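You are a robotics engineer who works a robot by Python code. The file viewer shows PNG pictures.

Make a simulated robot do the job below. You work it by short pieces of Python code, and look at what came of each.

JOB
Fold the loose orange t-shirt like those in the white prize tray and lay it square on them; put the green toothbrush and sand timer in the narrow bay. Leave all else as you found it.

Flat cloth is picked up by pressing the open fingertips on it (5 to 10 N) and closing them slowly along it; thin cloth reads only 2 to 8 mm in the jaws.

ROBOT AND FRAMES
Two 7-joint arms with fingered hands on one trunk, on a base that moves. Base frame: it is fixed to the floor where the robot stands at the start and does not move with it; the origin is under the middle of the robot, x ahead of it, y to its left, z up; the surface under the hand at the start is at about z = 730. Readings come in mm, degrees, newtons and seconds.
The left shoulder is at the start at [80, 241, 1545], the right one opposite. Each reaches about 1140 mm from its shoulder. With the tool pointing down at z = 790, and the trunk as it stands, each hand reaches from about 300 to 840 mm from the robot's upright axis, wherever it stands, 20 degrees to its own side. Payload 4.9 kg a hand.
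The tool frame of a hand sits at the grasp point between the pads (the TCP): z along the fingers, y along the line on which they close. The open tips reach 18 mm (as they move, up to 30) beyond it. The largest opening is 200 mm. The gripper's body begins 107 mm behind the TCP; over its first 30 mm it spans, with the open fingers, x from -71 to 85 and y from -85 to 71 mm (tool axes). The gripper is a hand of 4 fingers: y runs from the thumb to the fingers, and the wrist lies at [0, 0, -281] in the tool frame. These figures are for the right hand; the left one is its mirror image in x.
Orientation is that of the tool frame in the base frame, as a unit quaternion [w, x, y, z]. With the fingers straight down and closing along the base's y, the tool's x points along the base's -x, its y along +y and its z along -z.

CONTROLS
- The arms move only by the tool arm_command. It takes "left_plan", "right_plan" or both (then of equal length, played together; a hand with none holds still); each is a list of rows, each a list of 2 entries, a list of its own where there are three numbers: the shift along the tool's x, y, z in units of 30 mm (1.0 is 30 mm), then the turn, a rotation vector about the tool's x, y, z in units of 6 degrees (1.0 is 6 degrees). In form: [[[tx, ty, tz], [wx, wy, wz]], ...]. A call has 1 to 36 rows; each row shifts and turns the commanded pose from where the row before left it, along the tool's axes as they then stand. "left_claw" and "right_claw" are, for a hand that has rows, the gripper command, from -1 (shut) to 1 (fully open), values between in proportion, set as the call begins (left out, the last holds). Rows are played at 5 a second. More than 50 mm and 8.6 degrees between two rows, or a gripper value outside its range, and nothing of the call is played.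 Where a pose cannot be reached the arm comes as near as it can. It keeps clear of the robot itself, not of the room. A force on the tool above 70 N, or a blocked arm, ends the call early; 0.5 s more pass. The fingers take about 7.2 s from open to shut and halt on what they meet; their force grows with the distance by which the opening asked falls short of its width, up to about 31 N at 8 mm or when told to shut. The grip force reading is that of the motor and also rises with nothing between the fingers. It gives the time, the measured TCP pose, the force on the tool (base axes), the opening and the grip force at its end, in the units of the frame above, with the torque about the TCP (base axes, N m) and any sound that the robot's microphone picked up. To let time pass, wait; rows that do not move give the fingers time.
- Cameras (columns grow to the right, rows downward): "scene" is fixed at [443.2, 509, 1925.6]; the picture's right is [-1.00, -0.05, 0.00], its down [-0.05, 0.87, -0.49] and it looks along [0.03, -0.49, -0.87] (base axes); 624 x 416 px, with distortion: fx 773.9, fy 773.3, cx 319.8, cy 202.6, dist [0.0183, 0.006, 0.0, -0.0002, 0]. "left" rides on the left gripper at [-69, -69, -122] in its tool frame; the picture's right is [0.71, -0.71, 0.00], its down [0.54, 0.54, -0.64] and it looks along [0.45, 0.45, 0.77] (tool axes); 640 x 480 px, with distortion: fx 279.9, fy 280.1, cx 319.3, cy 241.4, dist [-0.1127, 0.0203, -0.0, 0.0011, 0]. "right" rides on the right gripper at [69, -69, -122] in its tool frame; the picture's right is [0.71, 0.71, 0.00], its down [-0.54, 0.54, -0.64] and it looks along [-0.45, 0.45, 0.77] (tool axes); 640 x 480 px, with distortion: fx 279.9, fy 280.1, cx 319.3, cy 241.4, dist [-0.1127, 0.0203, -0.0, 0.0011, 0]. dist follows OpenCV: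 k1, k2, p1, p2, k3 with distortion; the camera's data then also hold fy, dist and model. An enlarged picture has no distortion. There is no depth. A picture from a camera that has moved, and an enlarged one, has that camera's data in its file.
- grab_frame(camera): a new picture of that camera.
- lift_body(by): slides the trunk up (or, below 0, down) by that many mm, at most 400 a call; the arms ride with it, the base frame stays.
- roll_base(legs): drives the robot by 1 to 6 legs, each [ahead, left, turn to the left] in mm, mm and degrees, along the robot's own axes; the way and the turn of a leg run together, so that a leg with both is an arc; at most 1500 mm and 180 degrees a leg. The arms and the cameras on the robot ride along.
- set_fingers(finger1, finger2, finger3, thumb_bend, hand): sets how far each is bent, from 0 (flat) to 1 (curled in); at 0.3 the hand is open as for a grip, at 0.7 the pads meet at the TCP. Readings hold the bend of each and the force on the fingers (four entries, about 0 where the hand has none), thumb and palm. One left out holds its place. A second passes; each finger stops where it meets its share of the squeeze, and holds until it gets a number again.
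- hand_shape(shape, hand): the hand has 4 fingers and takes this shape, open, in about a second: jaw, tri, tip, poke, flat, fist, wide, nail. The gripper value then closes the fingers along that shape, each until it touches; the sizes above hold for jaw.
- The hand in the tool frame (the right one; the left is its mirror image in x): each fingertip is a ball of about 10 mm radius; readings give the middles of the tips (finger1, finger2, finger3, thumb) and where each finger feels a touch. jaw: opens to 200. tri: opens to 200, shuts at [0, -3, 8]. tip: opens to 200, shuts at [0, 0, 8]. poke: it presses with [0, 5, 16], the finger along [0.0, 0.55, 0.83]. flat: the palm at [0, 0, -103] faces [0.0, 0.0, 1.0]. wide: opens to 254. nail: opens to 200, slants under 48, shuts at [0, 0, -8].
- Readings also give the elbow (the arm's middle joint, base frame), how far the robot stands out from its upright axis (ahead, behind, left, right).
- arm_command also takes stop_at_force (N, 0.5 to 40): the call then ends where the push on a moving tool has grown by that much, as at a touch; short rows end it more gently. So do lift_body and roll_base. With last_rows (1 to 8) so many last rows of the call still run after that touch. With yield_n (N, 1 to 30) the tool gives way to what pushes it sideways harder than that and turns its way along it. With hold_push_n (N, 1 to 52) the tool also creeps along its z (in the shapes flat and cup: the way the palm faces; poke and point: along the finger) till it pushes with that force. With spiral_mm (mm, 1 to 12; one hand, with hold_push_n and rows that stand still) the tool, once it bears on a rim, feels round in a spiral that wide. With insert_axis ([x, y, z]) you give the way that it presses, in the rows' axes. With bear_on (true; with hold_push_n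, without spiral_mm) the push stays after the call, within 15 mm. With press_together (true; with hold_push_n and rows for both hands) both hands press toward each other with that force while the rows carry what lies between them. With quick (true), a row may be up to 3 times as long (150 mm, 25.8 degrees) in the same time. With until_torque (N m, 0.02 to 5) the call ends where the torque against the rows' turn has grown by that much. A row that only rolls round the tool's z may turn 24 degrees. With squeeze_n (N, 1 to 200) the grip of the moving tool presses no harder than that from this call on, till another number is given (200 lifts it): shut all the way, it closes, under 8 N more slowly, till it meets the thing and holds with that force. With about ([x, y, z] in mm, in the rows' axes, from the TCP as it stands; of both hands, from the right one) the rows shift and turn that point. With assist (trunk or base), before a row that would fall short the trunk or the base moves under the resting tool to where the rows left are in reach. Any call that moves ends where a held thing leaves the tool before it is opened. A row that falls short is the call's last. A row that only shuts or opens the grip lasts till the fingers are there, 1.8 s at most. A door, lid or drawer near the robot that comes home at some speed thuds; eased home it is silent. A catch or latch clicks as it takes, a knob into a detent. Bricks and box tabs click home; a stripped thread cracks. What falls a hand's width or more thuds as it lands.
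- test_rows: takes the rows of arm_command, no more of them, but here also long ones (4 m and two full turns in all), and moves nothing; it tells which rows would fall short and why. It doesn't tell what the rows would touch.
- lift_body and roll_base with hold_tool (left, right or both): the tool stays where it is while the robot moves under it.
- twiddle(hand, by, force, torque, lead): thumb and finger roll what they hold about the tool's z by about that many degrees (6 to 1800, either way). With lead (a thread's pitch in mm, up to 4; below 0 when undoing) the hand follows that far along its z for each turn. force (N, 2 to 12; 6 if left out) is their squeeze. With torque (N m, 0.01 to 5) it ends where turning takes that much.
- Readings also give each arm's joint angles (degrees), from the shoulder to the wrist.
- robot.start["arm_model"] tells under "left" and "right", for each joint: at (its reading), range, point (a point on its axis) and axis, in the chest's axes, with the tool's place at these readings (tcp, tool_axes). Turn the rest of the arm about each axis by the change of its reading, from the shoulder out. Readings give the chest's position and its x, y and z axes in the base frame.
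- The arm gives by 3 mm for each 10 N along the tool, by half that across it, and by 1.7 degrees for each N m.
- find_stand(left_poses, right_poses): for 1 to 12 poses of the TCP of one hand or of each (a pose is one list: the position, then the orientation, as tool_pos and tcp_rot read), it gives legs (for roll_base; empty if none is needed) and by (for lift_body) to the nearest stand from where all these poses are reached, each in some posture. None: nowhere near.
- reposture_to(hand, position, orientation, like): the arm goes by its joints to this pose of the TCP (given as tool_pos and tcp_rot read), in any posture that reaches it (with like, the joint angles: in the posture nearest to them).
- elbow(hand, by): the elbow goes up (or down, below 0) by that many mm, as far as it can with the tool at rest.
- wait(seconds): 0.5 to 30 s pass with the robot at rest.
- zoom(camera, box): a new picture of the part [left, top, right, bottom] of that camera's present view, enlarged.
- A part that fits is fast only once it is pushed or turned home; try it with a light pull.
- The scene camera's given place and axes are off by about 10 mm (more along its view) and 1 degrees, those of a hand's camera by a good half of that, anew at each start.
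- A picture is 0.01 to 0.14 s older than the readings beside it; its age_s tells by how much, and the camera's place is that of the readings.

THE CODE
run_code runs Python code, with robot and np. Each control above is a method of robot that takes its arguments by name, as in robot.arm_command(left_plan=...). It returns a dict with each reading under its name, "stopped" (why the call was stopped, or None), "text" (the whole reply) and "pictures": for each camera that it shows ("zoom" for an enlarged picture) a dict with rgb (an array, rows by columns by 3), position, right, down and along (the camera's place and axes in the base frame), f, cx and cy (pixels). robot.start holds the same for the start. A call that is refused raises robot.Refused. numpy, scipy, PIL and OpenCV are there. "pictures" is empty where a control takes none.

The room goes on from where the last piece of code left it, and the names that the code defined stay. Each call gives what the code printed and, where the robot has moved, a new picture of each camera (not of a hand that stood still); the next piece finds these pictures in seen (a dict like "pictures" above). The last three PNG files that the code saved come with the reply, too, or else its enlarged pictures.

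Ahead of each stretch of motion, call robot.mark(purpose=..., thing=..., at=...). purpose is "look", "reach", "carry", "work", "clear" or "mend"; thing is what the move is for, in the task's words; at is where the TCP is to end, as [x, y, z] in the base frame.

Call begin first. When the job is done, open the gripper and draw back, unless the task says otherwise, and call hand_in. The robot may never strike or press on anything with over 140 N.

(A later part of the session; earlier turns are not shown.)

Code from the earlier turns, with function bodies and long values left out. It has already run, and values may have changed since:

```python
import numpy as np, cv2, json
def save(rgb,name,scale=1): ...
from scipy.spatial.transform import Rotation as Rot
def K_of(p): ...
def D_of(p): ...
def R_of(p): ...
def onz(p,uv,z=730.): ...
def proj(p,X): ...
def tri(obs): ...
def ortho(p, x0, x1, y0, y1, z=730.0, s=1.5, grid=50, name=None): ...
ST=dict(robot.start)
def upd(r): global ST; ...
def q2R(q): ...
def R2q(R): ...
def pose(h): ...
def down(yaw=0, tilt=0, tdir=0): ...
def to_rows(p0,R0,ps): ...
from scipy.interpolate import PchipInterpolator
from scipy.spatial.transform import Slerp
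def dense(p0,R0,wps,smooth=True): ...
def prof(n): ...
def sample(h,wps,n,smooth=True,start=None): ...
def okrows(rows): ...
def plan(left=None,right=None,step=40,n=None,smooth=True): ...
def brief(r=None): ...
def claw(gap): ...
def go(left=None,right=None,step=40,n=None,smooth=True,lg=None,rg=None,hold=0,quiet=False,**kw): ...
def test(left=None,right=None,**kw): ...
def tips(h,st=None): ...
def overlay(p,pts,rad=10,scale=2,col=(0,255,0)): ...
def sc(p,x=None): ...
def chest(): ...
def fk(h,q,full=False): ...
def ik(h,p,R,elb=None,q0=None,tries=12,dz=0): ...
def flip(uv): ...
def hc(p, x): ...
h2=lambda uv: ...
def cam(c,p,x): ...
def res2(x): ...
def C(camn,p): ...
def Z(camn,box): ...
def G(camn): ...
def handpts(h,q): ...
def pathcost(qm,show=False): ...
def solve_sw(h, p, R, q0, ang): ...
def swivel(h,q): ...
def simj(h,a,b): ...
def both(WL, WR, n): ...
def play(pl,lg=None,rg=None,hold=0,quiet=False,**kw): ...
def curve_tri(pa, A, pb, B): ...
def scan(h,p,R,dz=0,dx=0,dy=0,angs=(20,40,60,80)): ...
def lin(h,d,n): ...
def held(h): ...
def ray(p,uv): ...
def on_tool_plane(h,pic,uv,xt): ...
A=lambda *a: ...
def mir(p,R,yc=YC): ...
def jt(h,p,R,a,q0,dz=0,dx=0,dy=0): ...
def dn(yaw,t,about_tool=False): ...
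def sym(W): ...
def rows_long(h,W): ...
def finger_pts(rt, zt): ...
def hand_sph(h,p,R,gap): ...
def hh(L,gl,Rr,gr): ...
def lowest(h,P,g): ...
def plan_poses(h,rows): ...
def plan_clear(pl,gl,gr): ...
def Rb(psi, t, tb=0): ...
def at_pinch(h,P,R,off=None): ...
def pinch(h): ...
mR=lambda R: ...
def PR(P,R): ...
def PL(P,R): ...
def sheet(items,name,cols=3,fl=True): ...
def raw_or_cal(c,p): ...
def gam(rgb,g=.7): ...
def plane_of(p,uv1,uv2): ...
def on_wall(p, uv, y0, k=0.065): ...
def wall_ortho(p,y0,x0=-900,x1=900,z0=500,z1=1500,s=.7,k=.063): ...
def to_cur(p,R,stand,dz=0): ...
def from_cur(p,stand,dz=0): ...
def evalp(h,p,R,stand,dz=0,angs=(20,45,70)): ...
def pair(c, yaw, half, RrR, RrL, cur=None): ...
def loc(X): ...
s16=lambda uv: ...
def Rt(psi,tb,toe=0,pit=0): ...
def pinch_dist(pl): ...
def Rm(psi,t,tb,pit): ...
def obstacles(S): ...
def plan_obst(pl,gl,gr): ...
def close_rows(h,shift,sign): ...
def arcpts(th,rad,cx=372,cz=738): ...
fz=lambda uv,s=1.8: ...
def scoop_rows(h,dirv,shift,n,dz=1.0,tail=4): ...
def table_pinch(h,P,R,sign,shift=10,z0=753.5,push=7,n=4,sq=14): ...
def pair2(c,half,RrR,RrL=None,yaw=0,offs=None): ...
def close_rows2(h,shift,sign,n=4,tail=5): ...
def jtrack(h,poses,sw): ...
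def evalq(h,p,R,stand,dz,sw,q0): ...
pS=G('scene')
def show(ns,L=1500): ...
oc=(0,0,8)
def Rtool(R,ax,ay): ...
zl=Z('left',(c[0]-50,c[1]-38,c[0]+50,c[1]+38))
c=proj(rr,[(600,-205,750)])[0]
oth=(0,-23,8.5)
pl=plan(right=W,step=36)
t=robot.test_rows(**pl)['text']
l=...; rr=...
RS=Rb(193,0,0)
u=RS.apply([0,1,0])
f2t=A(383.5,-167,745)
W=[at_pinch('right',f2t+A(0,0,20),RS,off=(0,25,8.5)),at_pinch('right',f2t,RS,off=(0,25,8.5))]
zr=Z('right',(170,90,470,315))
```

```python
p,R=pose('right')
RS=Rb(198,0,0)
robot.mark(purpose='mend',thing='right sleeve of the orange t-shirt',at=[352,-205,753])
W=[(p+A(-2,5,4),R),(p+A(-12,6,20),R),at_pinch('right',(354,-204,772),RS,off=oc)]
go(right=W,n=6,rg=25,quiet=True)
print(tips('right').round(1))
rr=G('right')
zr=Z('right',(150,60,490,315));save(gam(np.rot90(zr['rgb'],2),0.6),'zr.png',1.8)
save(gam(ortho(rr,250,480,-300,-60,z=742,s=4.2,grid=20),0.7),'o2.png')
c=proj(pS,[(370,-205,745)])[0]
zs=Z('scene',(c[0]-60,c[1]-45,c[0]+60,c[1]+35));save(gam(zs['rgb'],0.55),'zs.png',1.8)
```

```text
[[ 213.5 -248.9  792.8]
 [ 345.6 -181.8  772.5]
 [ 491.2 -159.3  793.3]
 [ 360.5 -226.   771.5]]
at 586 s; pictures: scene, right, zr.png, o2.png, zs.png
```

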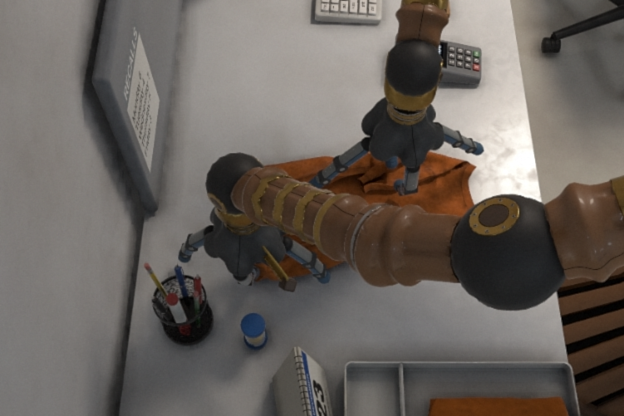

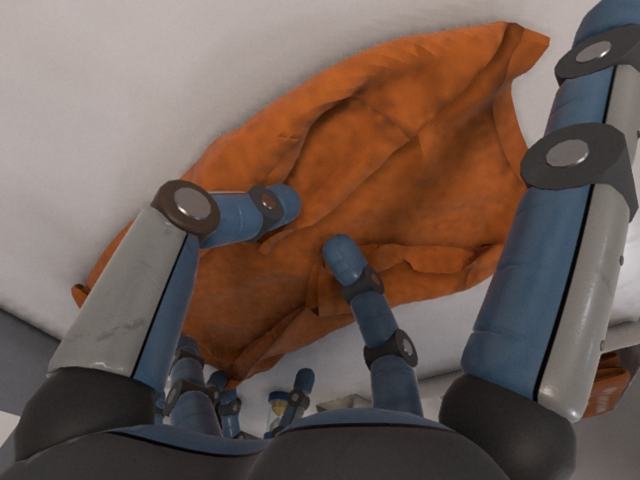

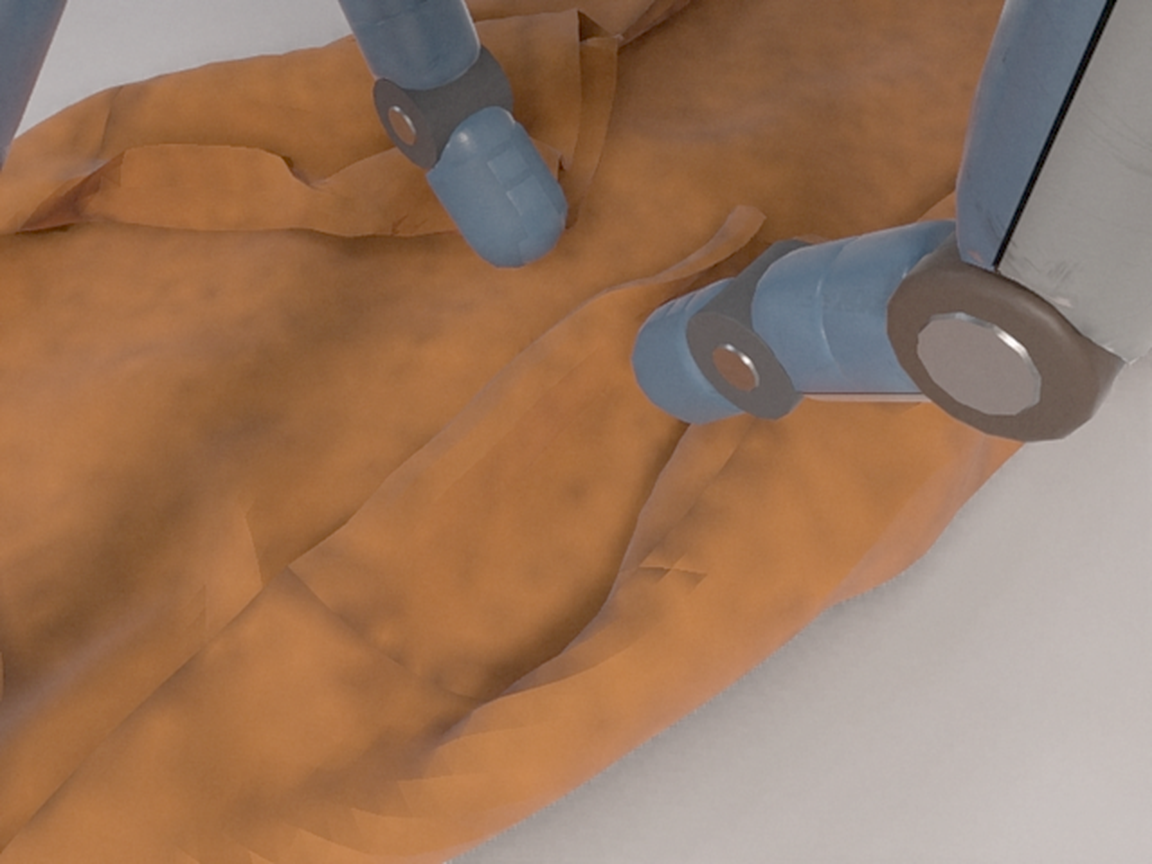

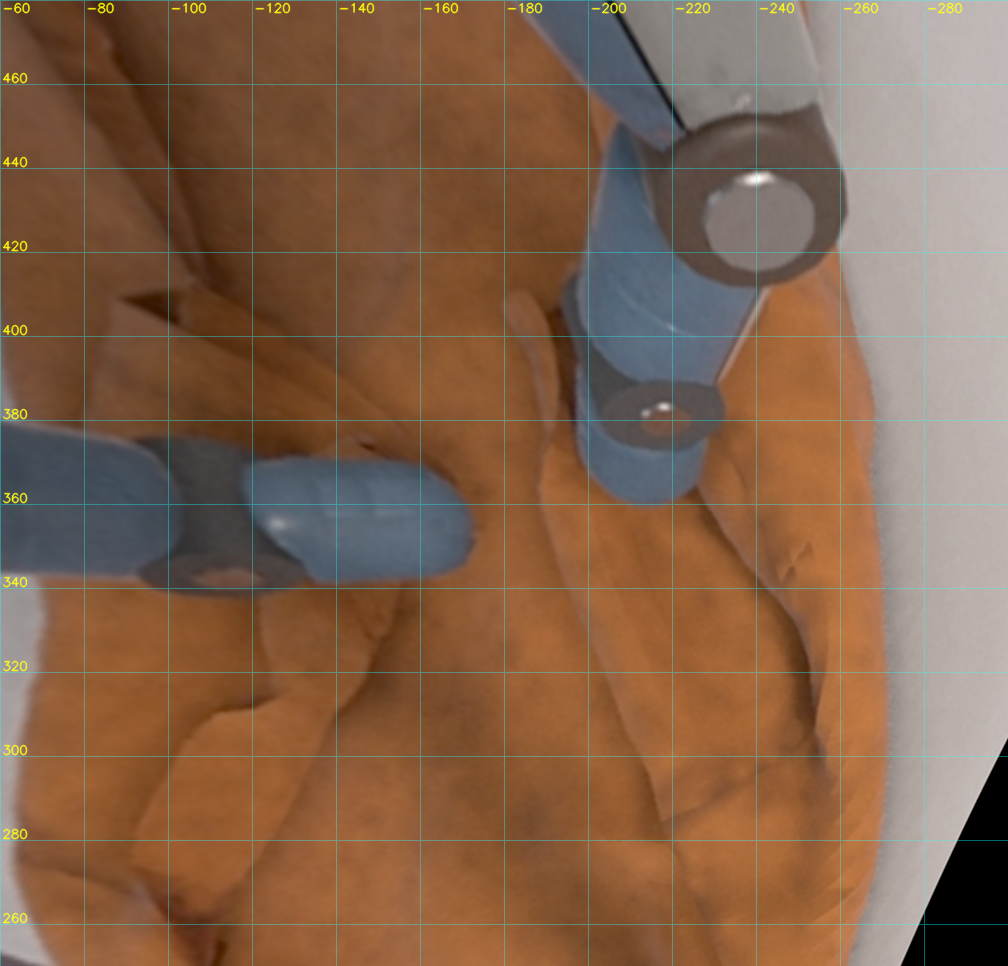

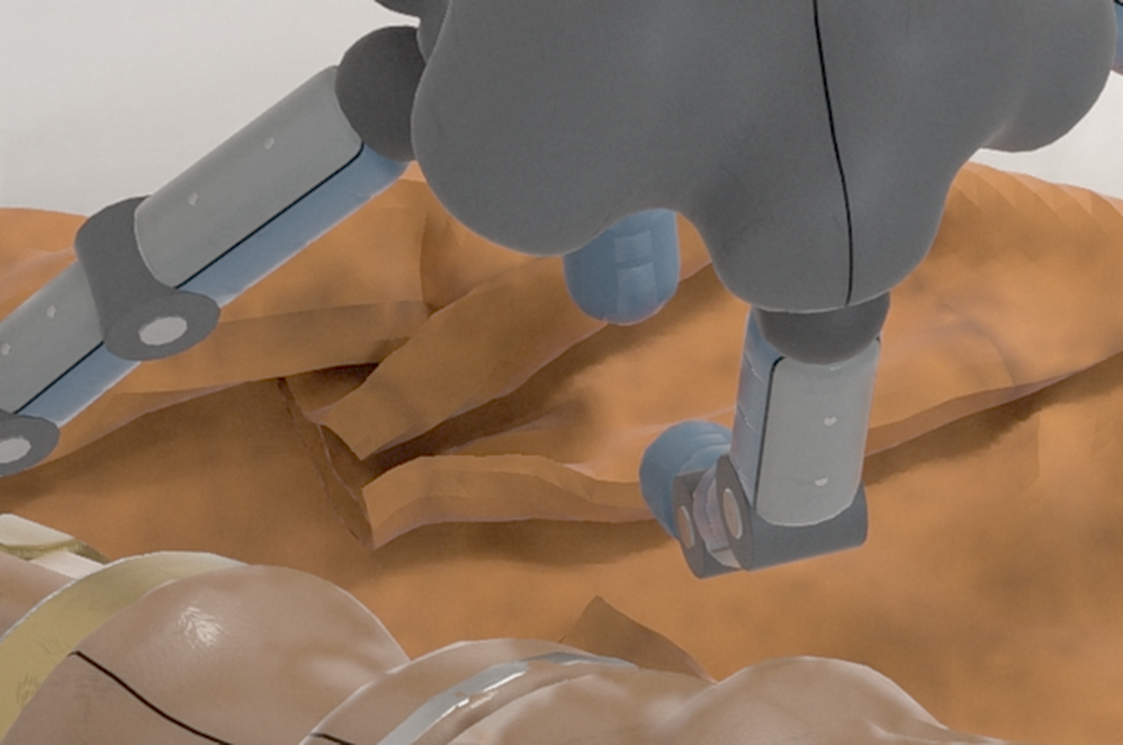

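```python
RS=Rb(197,0,0);u=RS.apply([0,1,0])
f2t=A(344,-178.5,743.5)
o2=np.array(ST['right_fingertips'][1])
go(right=[at_pinch('right',f2t,RS,off=o2)],n=4,hold=1,quiet=True)
print(tips('right').round(1),ST['right_ft_force'])
zr=Z('right',(170,90,470,315));save(gam(np.rot90(zr['rgb'],2),0.6),'zr0.png',1.4)
```

```text
[[ 212.  -244.3  765.8]
 [ 345.  -179.4  744.7]
 [ 491.1 -159.2  764.9]
 [ 358.7 -222.9  744.3]] [0.3, -0.9, 4.6]
at 587 s; pictures: scene, right, zr0.png
```

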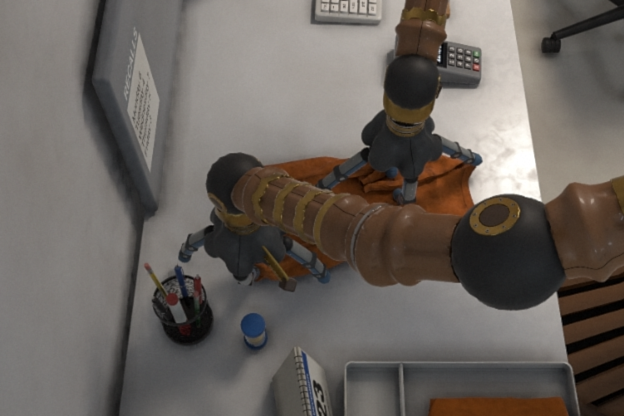

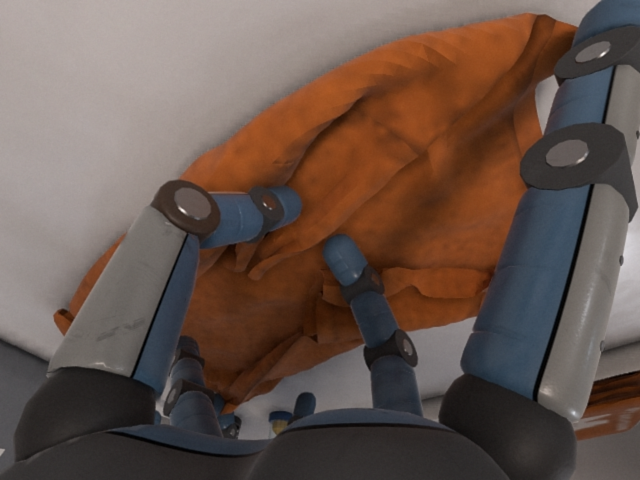

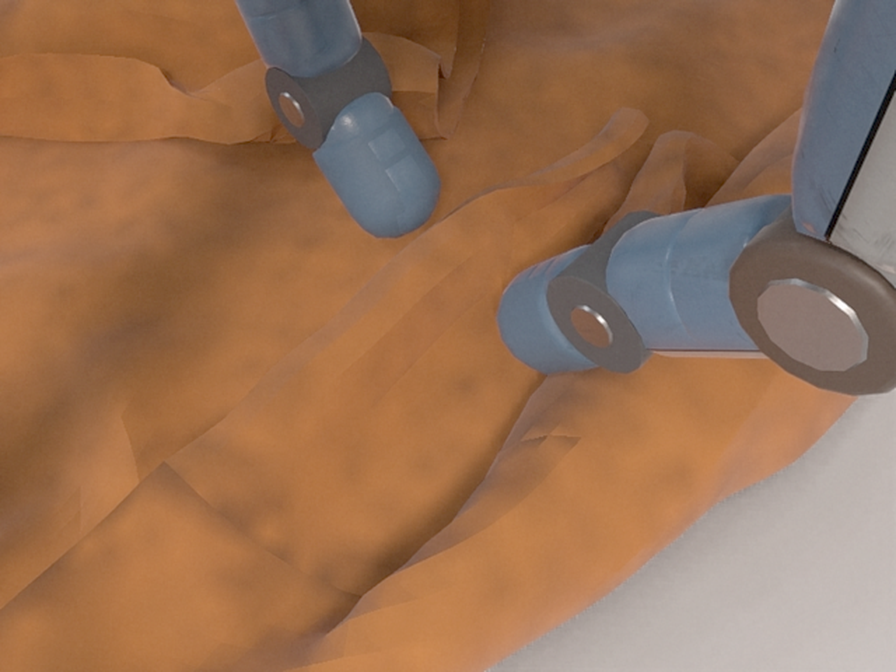

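```python
r=upd(robot.arm_command(right_plan=scoop_rows('right',-u,12,6,dz=1.5),right_claw=-1,squeeze_n=14))
print(held('right'),pinch('right').round(1),ST['right_ft_force'])
zr=Z('right',(170,90,470,315));save(gam(np.rot90(zr['rgb'],2),0.6),'zr.png',1.6)
```

```text
(18.6, [0.0, 10.0, 12.0], [-0.0, -9.0, 10.0], 14.1) [ 354.8 -210.6  743.8] [-1.1, 2.0, 6.8]
at 590 s; pictures: scene, right, zr.png
```

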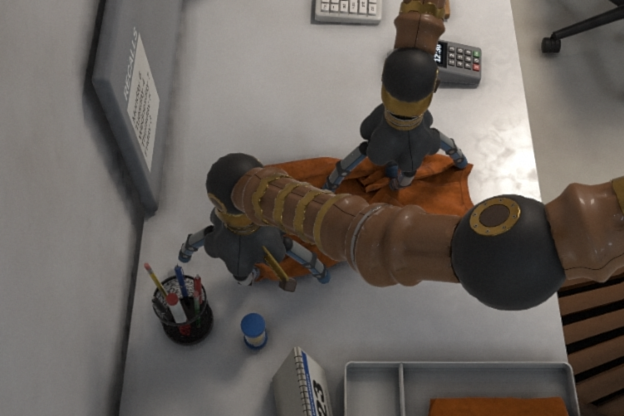

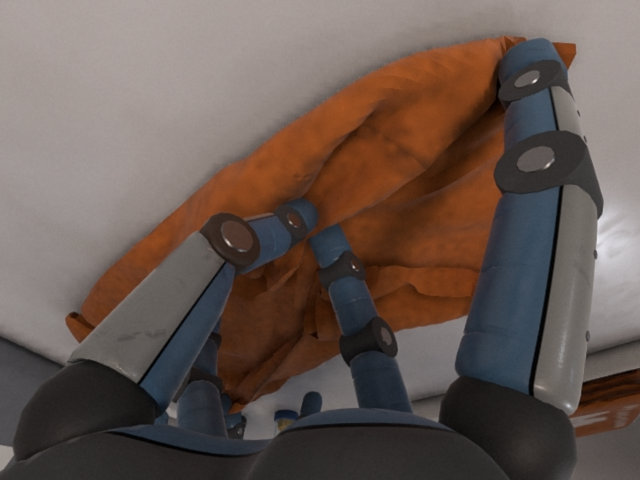

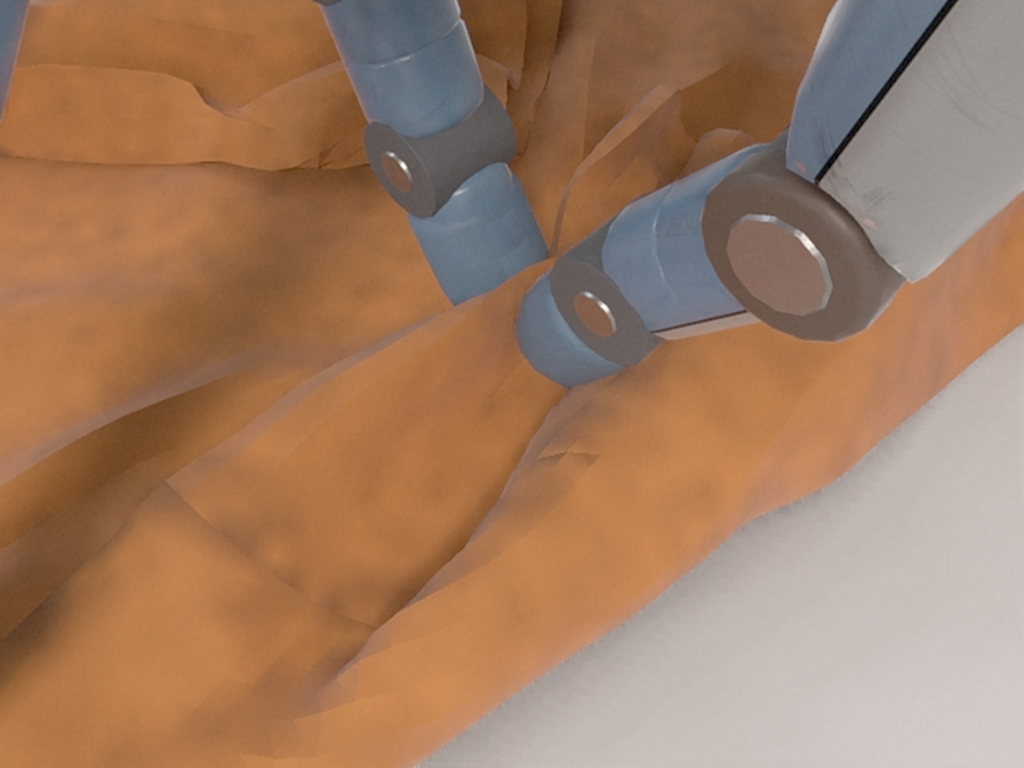

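```python
W=[at_pinch('right',(350,-214,768),Rb(197,0,2)),at_pinch('right',(334,-245,808),Rb(194,0,8)),at_pinch('right',(316,-295,824),Rb(188,0,16))]
pl=plan(right=W,n=10)
print(min(plan_clear(pl,0,0)),plan_obst(pl,0,0))
robot.mark(purpose='work',thing='right sleeve of the orange t-shirt',at=W[-1][0].round().tolist())
play(pl);print(held('left'),held('right'))
rr=G('right');l=G('left')
s=Z('scene',(220,90,540,320));save(gam(ortho(s,130,670,-360,80,z=738,s=2,grid=50),0.7),'o.png')
save(gam(np.rot90(rr['rgb'],2),0.7),'r.png',1.8)
```

```text
(136, 'f2', 's-') {'right': {'table': 11}}
left p [583.4 -16.5 765.2] z [ 0.   -0.04 -1.  ] y [-0.1  -0.99  0.04] F [0.5, 1.2, 1.3] gap 0.0 grip 13.5 J [17.4, 68.7, -113.8, 50.6, 88.8, -57.1, -58.2] elb [277.0, 180.0, 1266.0]
right p [ 315.6 -300.3  831.9] z [ 0.    0.27 -0.96] y [-0.14  0.95  0.27] F [-0.1, -0.1, 0.7] gap 0.0 grip 14.2 J [52.3, 75.5, -126.9, 111.7, 65.9, -48.4, -29.8] elb [162.0, -706.0, 1308.0]
t 592.5 stopped None chest [-198.8, -149.4, 1444.1]
  > right joints allow a turn about the tool's z of: [310.0, -160.0]
(19.2, [2.0, 11.0, 13.0], [0.0, -8.0, 11.0], 13.5) (18.6, [0.0, 10.0, 12.0], [-0.0, -9.0, 10.0], 14.2)
at 593 s; pictures: scene, right, o.png, r.png
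```

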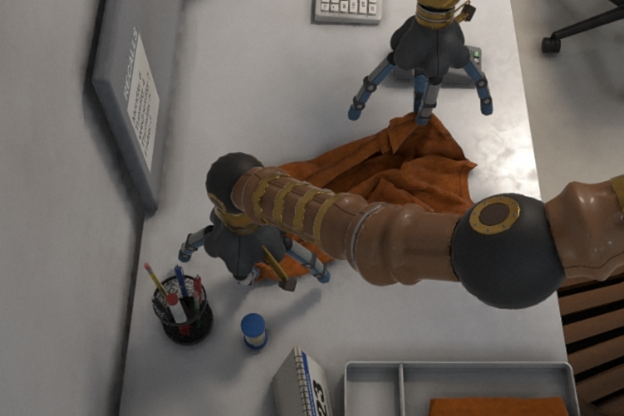

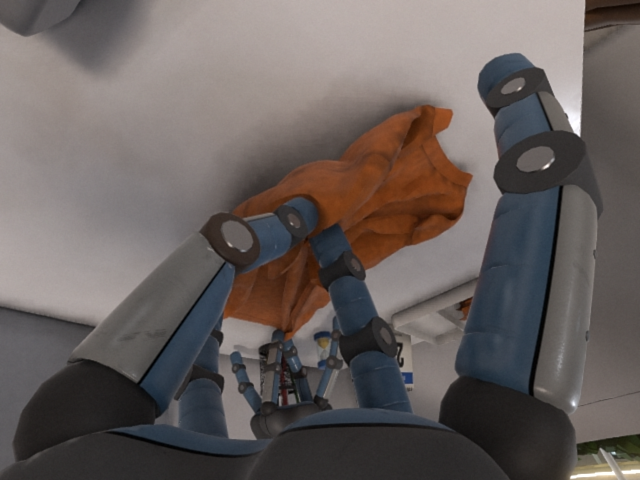

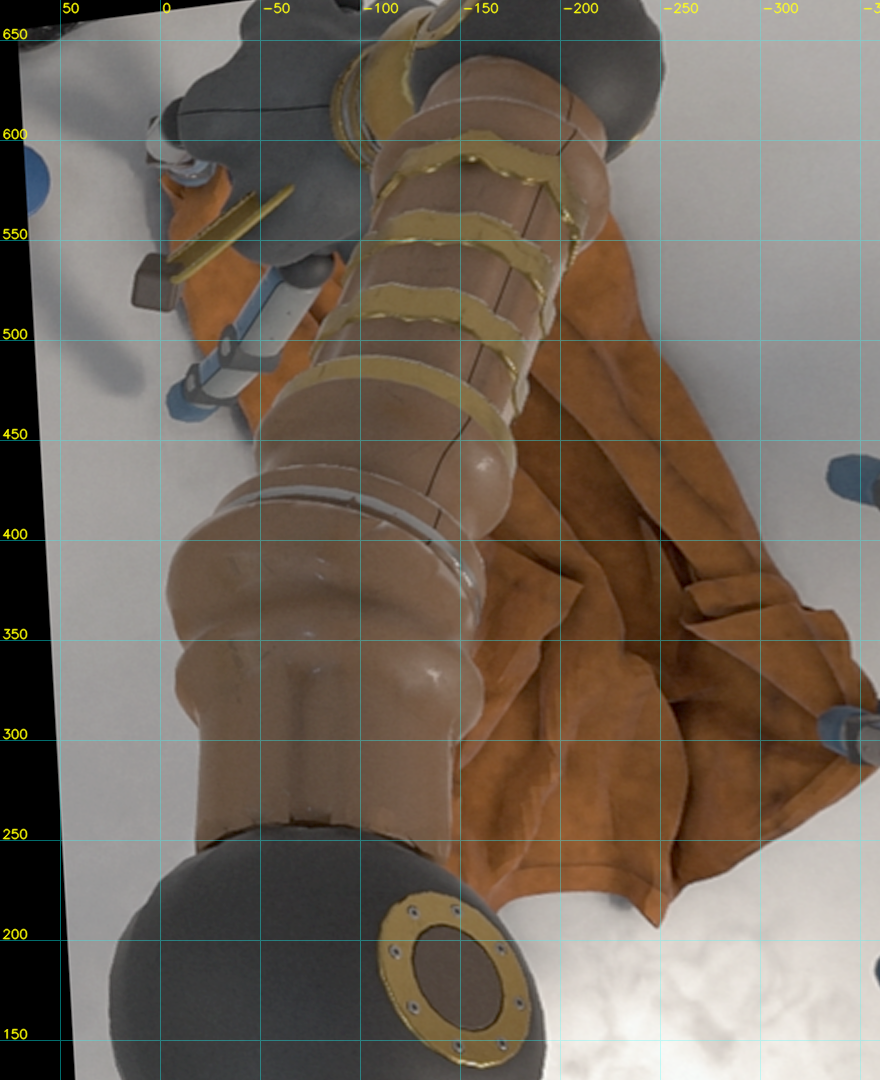

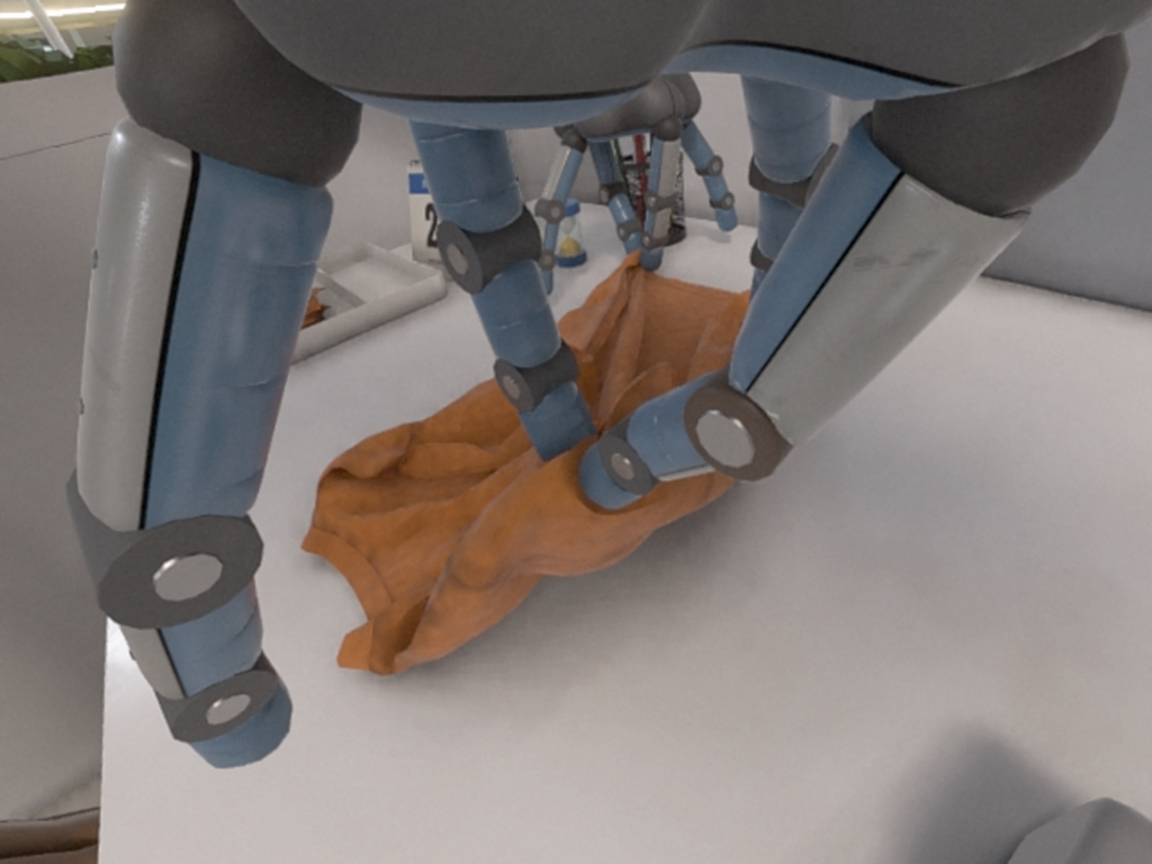

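```python
W=[at_pinch('left',(583,-26,782),mR(Rb(187,0,0))),at_pinch('left',(585,-60,798),mR(Rb(190,0,-4))),at_pinch('left',(587,-102,786),mR(Rb(193,0,-8))),at_pinch('left',(588,-120,760),mR(Rb(195,0,-9)))]
pl=plan(left=W,n=12)
print(min(plan_clear(pl,0,0)),plan_obst(pl,0,0))
t=robot.test_rows(**pl)['text'];print(t)
if t.startswith('every row'):
    robot.mark(purpose='work',thing='left hem corner of the orange t-shirt',at=W[-1][0].round().tolist())
    play(pl);print(held('left'),held('right'))
    rr=G('right');l=G('left')
    save(gam(ortho(l,380,670,-270,20,z=740,s=3.5,grid=20),0.9),'o2.png')
    save(gam(np.rot90(l['rgb'],2),0.9),'l.png',1.8)
    zr=Z('right',(200,200,480,410));save(gam(np.rot90(zr['rgb'],2),0.6),'zr.png',1.8)
```

```text
(147, 'palm', 's-') {'left': {'caltop': 66, 'timer': 32, 'pens': 31, 'back': 38, 'table': 21}}
every row is in reach
left fingertips at the last pose, as now bent (base frame): [[475.0, -90.0, 770.0], [585.0, -129.0, 757.0], [699.0, -149.0, 761.0], [589.0, -111.0, 762.0]]
left p [ 586.9 -120.7  771.7] z [ 0.    0.16 -0.99] y [-0.25 -0.95 -0.16] F [0.9, 0.1, -0.9] gap 0.0 grip 14.1 J [-3.6, 67.5, -111.8, 32.7, 87.3, -65.2, -61.7] elb [278.0, 29.0, 1259.0]
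right p [ 315.6 -300.2  832. ] z [ 0.    0.27 -0.96] y [-0.14  0.95  0.27] F [-1.0, 1.3, -0.3] gap 0.0 grip 13.9 J [52.1, 75.5, -126.9, 111.7, 65.8, -48.5, -29.7] elb [162.0, -705.0, 1309.0]
t 596.3 stopped None chest [-198.8, -150.4, 1444.6]
  > left joints allow a turn about the tool's z of: [100.0, -230.0]
(19.5, [-0.0, 11.0, 13.0], [0.0, -8.0, 11.0], 14.1) (18.6, [0.0, 10.0, 12.0], [-0.0, -9.0, 10.0], 13.9)
at 596 s; pictures: scene, left, o2.png, l.png, zr.png
```

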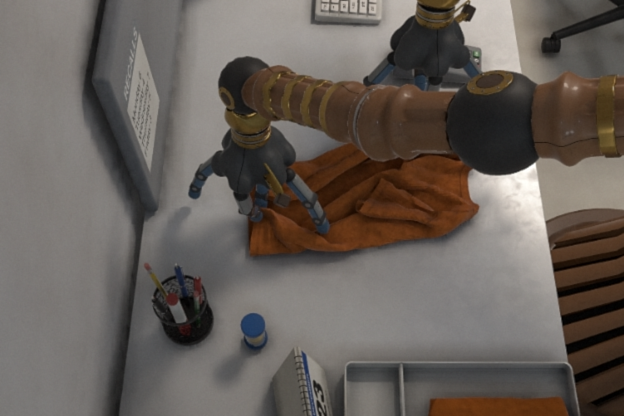

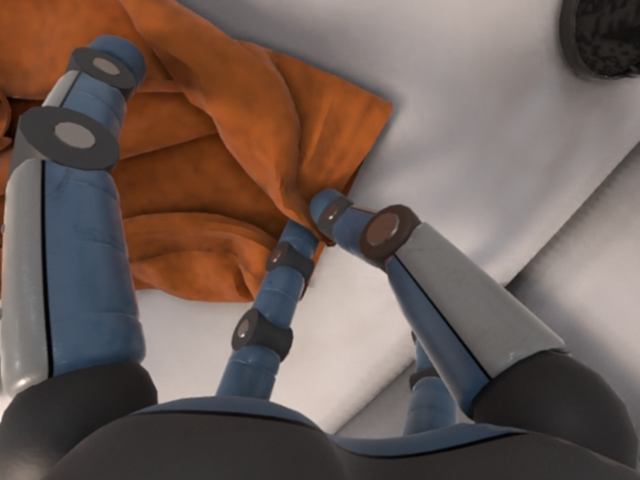

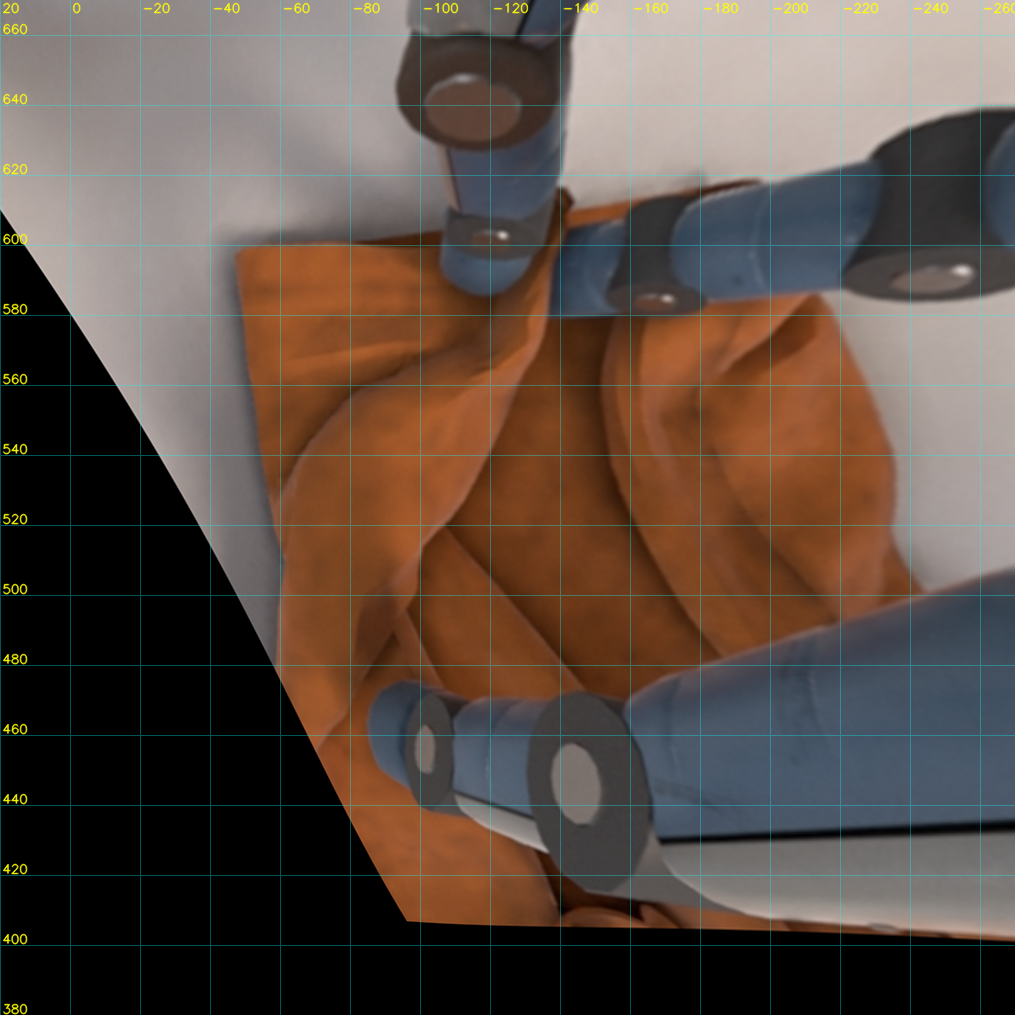

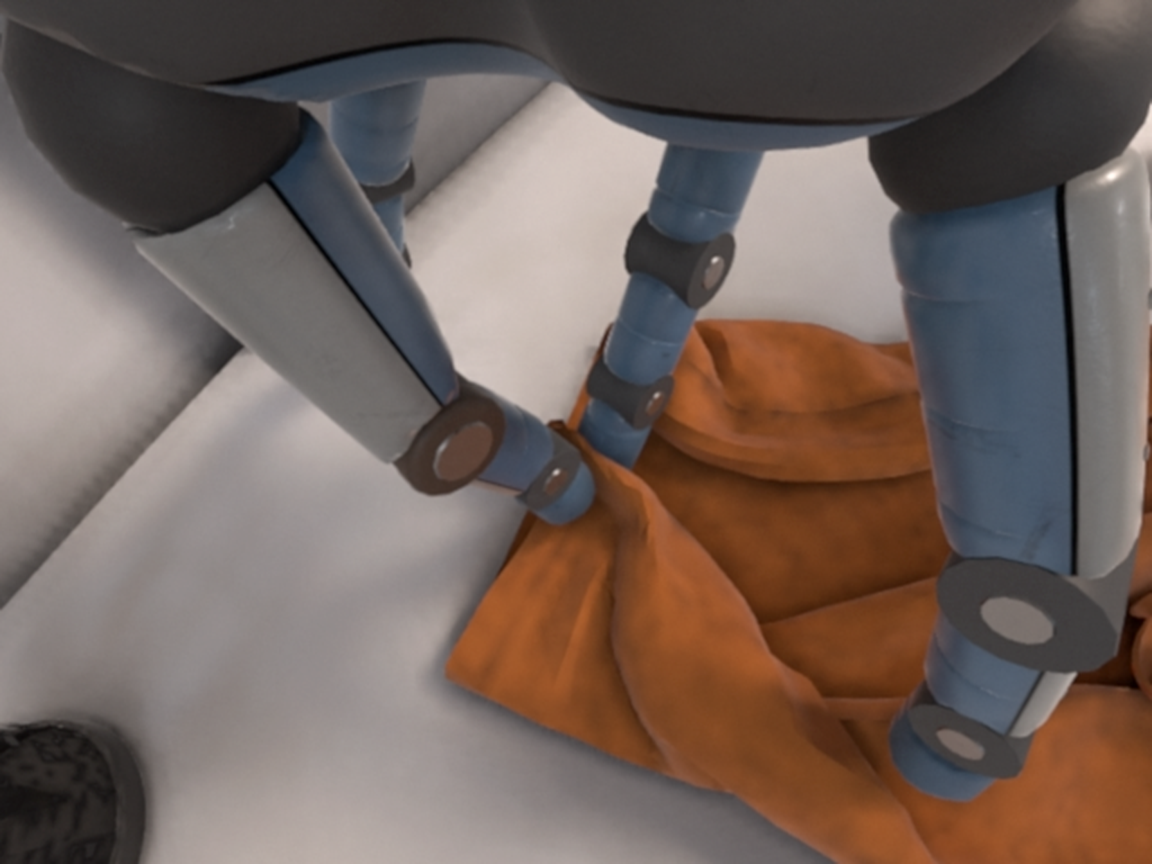

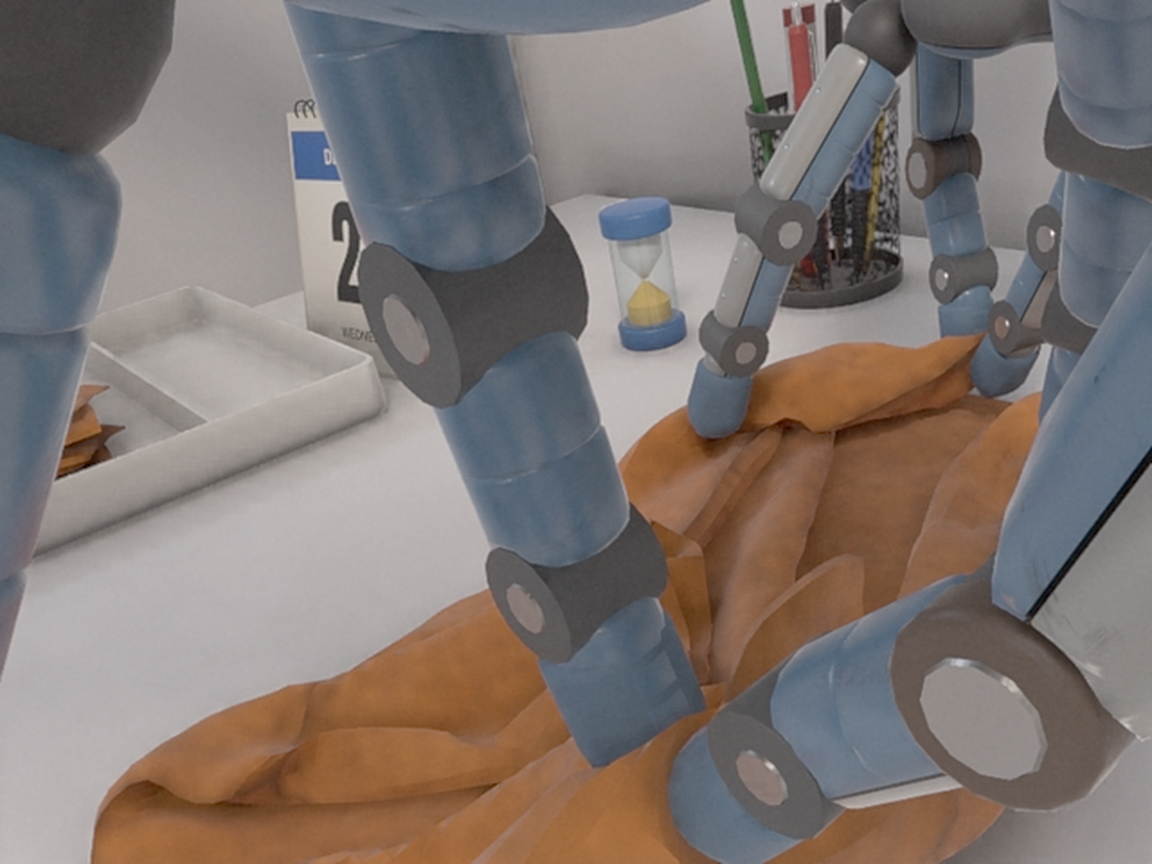

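```python
s=Z('scene',(230,130,500,290));save(gam(ortho(s,160,660,-340,0,z=740,s=2.4,grid=50),0.65),'o.png')
s2=Z('scene',(330,140,490,260));save(gam(s2['rgb'],0.6),'zs.png',2)
```

```text
at 596 s; pictures: o.png, zs.png
```

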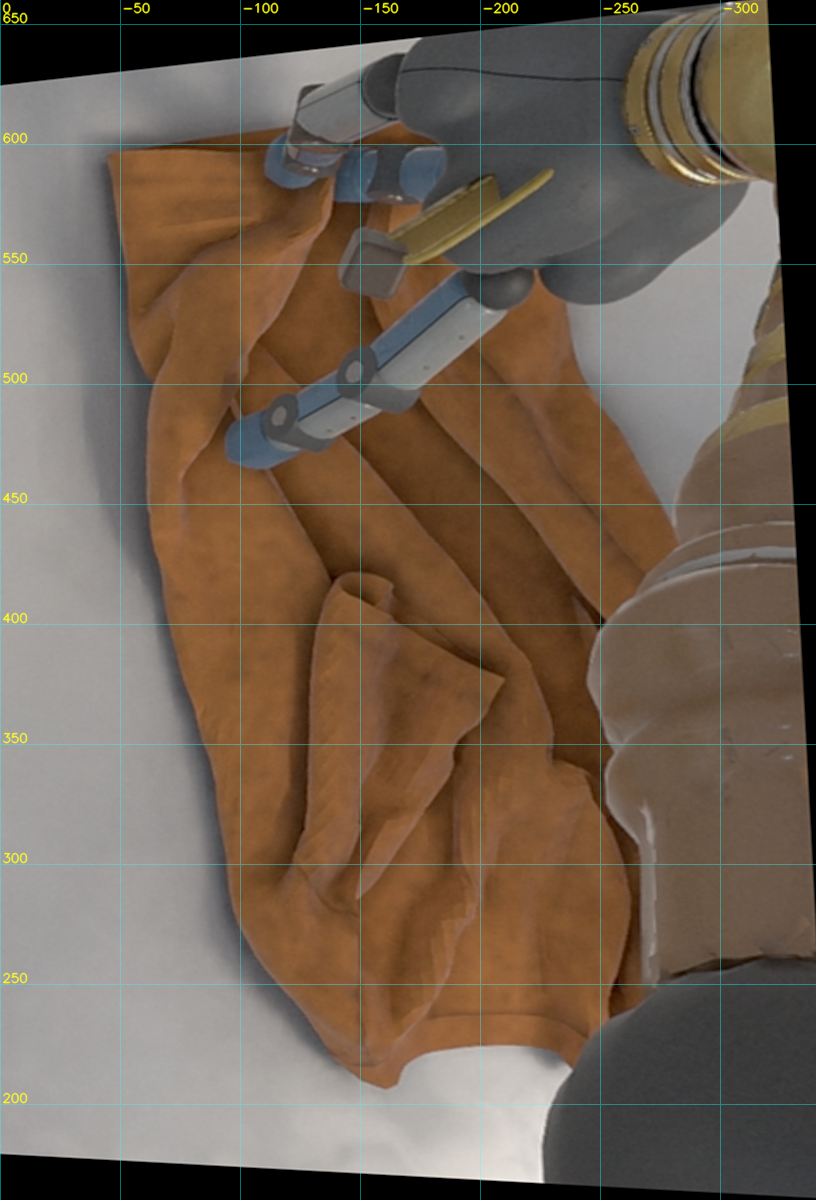

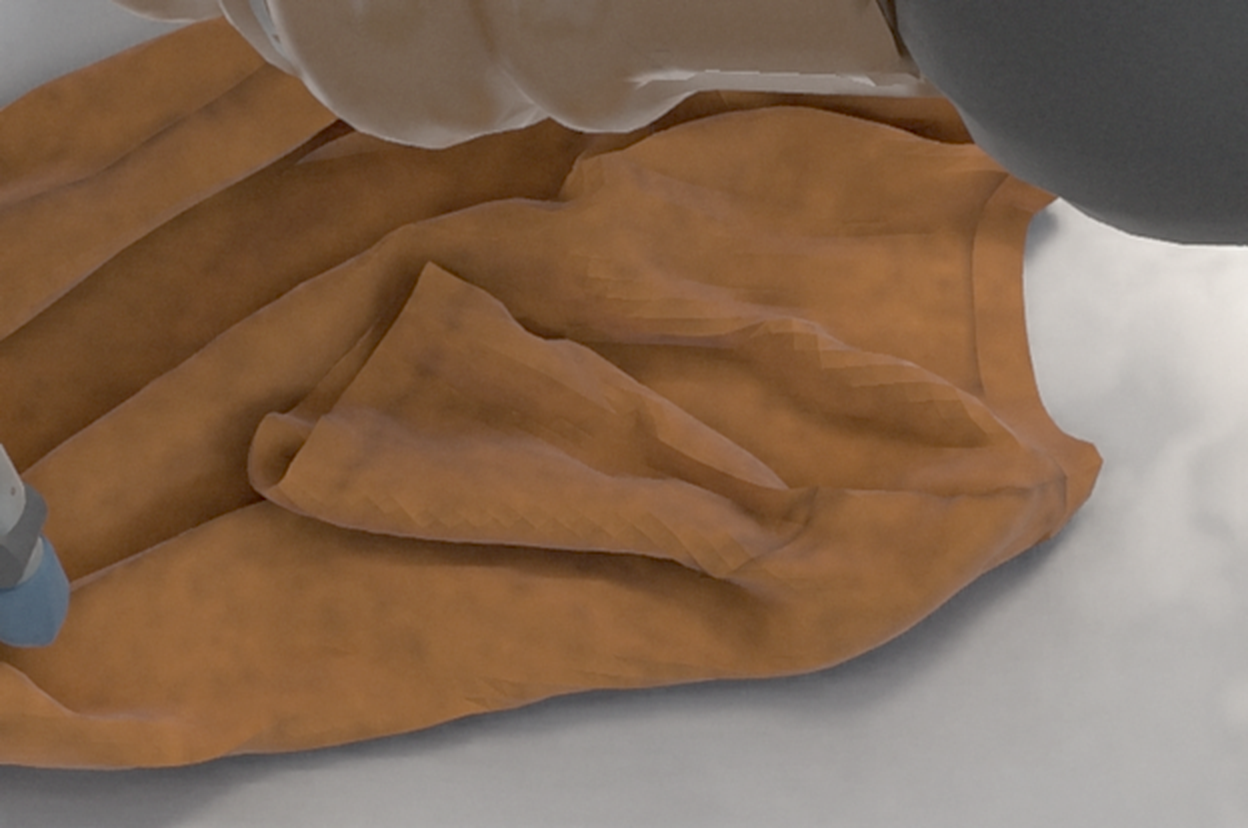

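```python
p,R=pose('left');u=R.apply([0,1,0]);u[2]=0;u/=np.linalg.norm(u)
RH=mR(Rb(205,0,-2))
ps=[(p+u*2.5*(i+1)+A(0,0,-1.5*min(i+1,3)),R) for i in range(4)]+[(p+u*13+A(0,0,4),R),(p+u*13+A(-3,0,24),R)]
P1=ps[-1][0];tgt=at_pinch('left',(372,-182,795),RH,off=oc)[0]
way=PchipInterpolator([0,.15,.55,1],np.array([P1,P1+A(-24,0,22),(P1+tgt)/2+A(0,0,26),tgt]))
sl=Slerp([0,1],Rot.concatenate([R,RH]))
ts=[.09,.2,.33,.47,.61,.74,.86,.95,1]
ps+=[(way(t_),sl(t_)) for t_ in ts]
pr,Rr=pose('right');er=at_pinch('right',(322,-330,806),Rb(184,0,24))
slr=Slerp([0,1],Rot.concatenate([Rr,er[1]]))
fr=[0]*6+[.1,.25,.42,.6,.76,.9,.98,1,1]
pl={'left_plan':to_rows(p,R,ps),'right_plan':to_rows(pr,Rr,[(pr+(er[0]-pr)*f,slr(f)) for f in fr])}
print(okrows(pl['left_plan']),min(plan_clear(pl,24,0)),plan_obst(pl,24,0))
t=robot.test_rows(**pl)['text'];print(t)
if t.startswith('every row') and min(plan_clear(pl,24,0))[0]>10 and plan_obst(pl,24,0)['left'].get('back',99)>5:
    robot.mark(purpose='reach',thing='left sleeve of the orange t-shirt',at=tgt.round().tolist())
    play(pl,lg=24);print(held('right'))
    l=G('left');rr=G('right')
    zl=Z('left',(150,60,490,315));save(gam(np.rot90(zl['rgb'],2),0.8),'zl.png',1.8)
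    c=proj(rr,[(370,-190,748)])[0];print(c)
    zr=Z('right',(c[0]-90,c[1]-68,c[0]+90,c[1]+68));save(gam(np.rot90(zr['rgb'],2),0.6),'zr.png',1.8)
    save(gam(ortho(l,250,480,-300,-60,z=745,s=4.2,grid=20),0.9),'o2.png')
```

```text
True (44, 'f2', 'f2') {'left': {'back': 16, 'table': 14}, 'right': {'term': 37, 'table': 63}}
every row is in reach
left fingertips at the last pose, as now bent (base frame): [[267.0, -131.0, 799.0], [367.0, -190.0, 790.0], [476.0, -230.0, 795.0], [375.0, -173.0, 792.0]]
right fingertips at the last pose, as now bent (base frame): [[207.0, -339.0, 806.0], [322.0, -320.0, 808.0], [438.0, -325.0, 813.0], [323.0, -339.0, 802.0]]
left p [ 371.3 -180.4  803.5] z [-0.    0.04 -1.  ] y [-0.42 -0.91 -0.03] F [0.1, 0.6, -0.2] gap 25.9 grip 0.1 J [12.8, 75.2, -121.8, 88.9, 73.0, -61.2, -30.0] elb [297.0, 153.0, 1309.0]
right p [ 322.  -334.2  815.1] z [ 0.    0.41 -0.91] y [-0.07  0.91  0.41] F [-1.8, -0.3, -0.1] gap 0.0 grip 13.7 J [59.1, 74.2, -128.8, 106.9, 76.8, -39.8, -43.6] elb [119.0, -736.0, 1298.0]
t 600.4 stopped None chest [-199.7, -150.4, 1444.6]
  > left joints allow a turn about the tool's z of: [140.0, -240.0]
  > right joints allow a turn about the tool's z of: [290.0, -130.0]
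(18.6, [0.0, 10.0, 12.0], [-0.0, -9.0, 10.0], 13.7)
[344.64913377 245.48146962]
at 600 s; pictures: scene, right, left, zl.png, zr.png, o2.png
```

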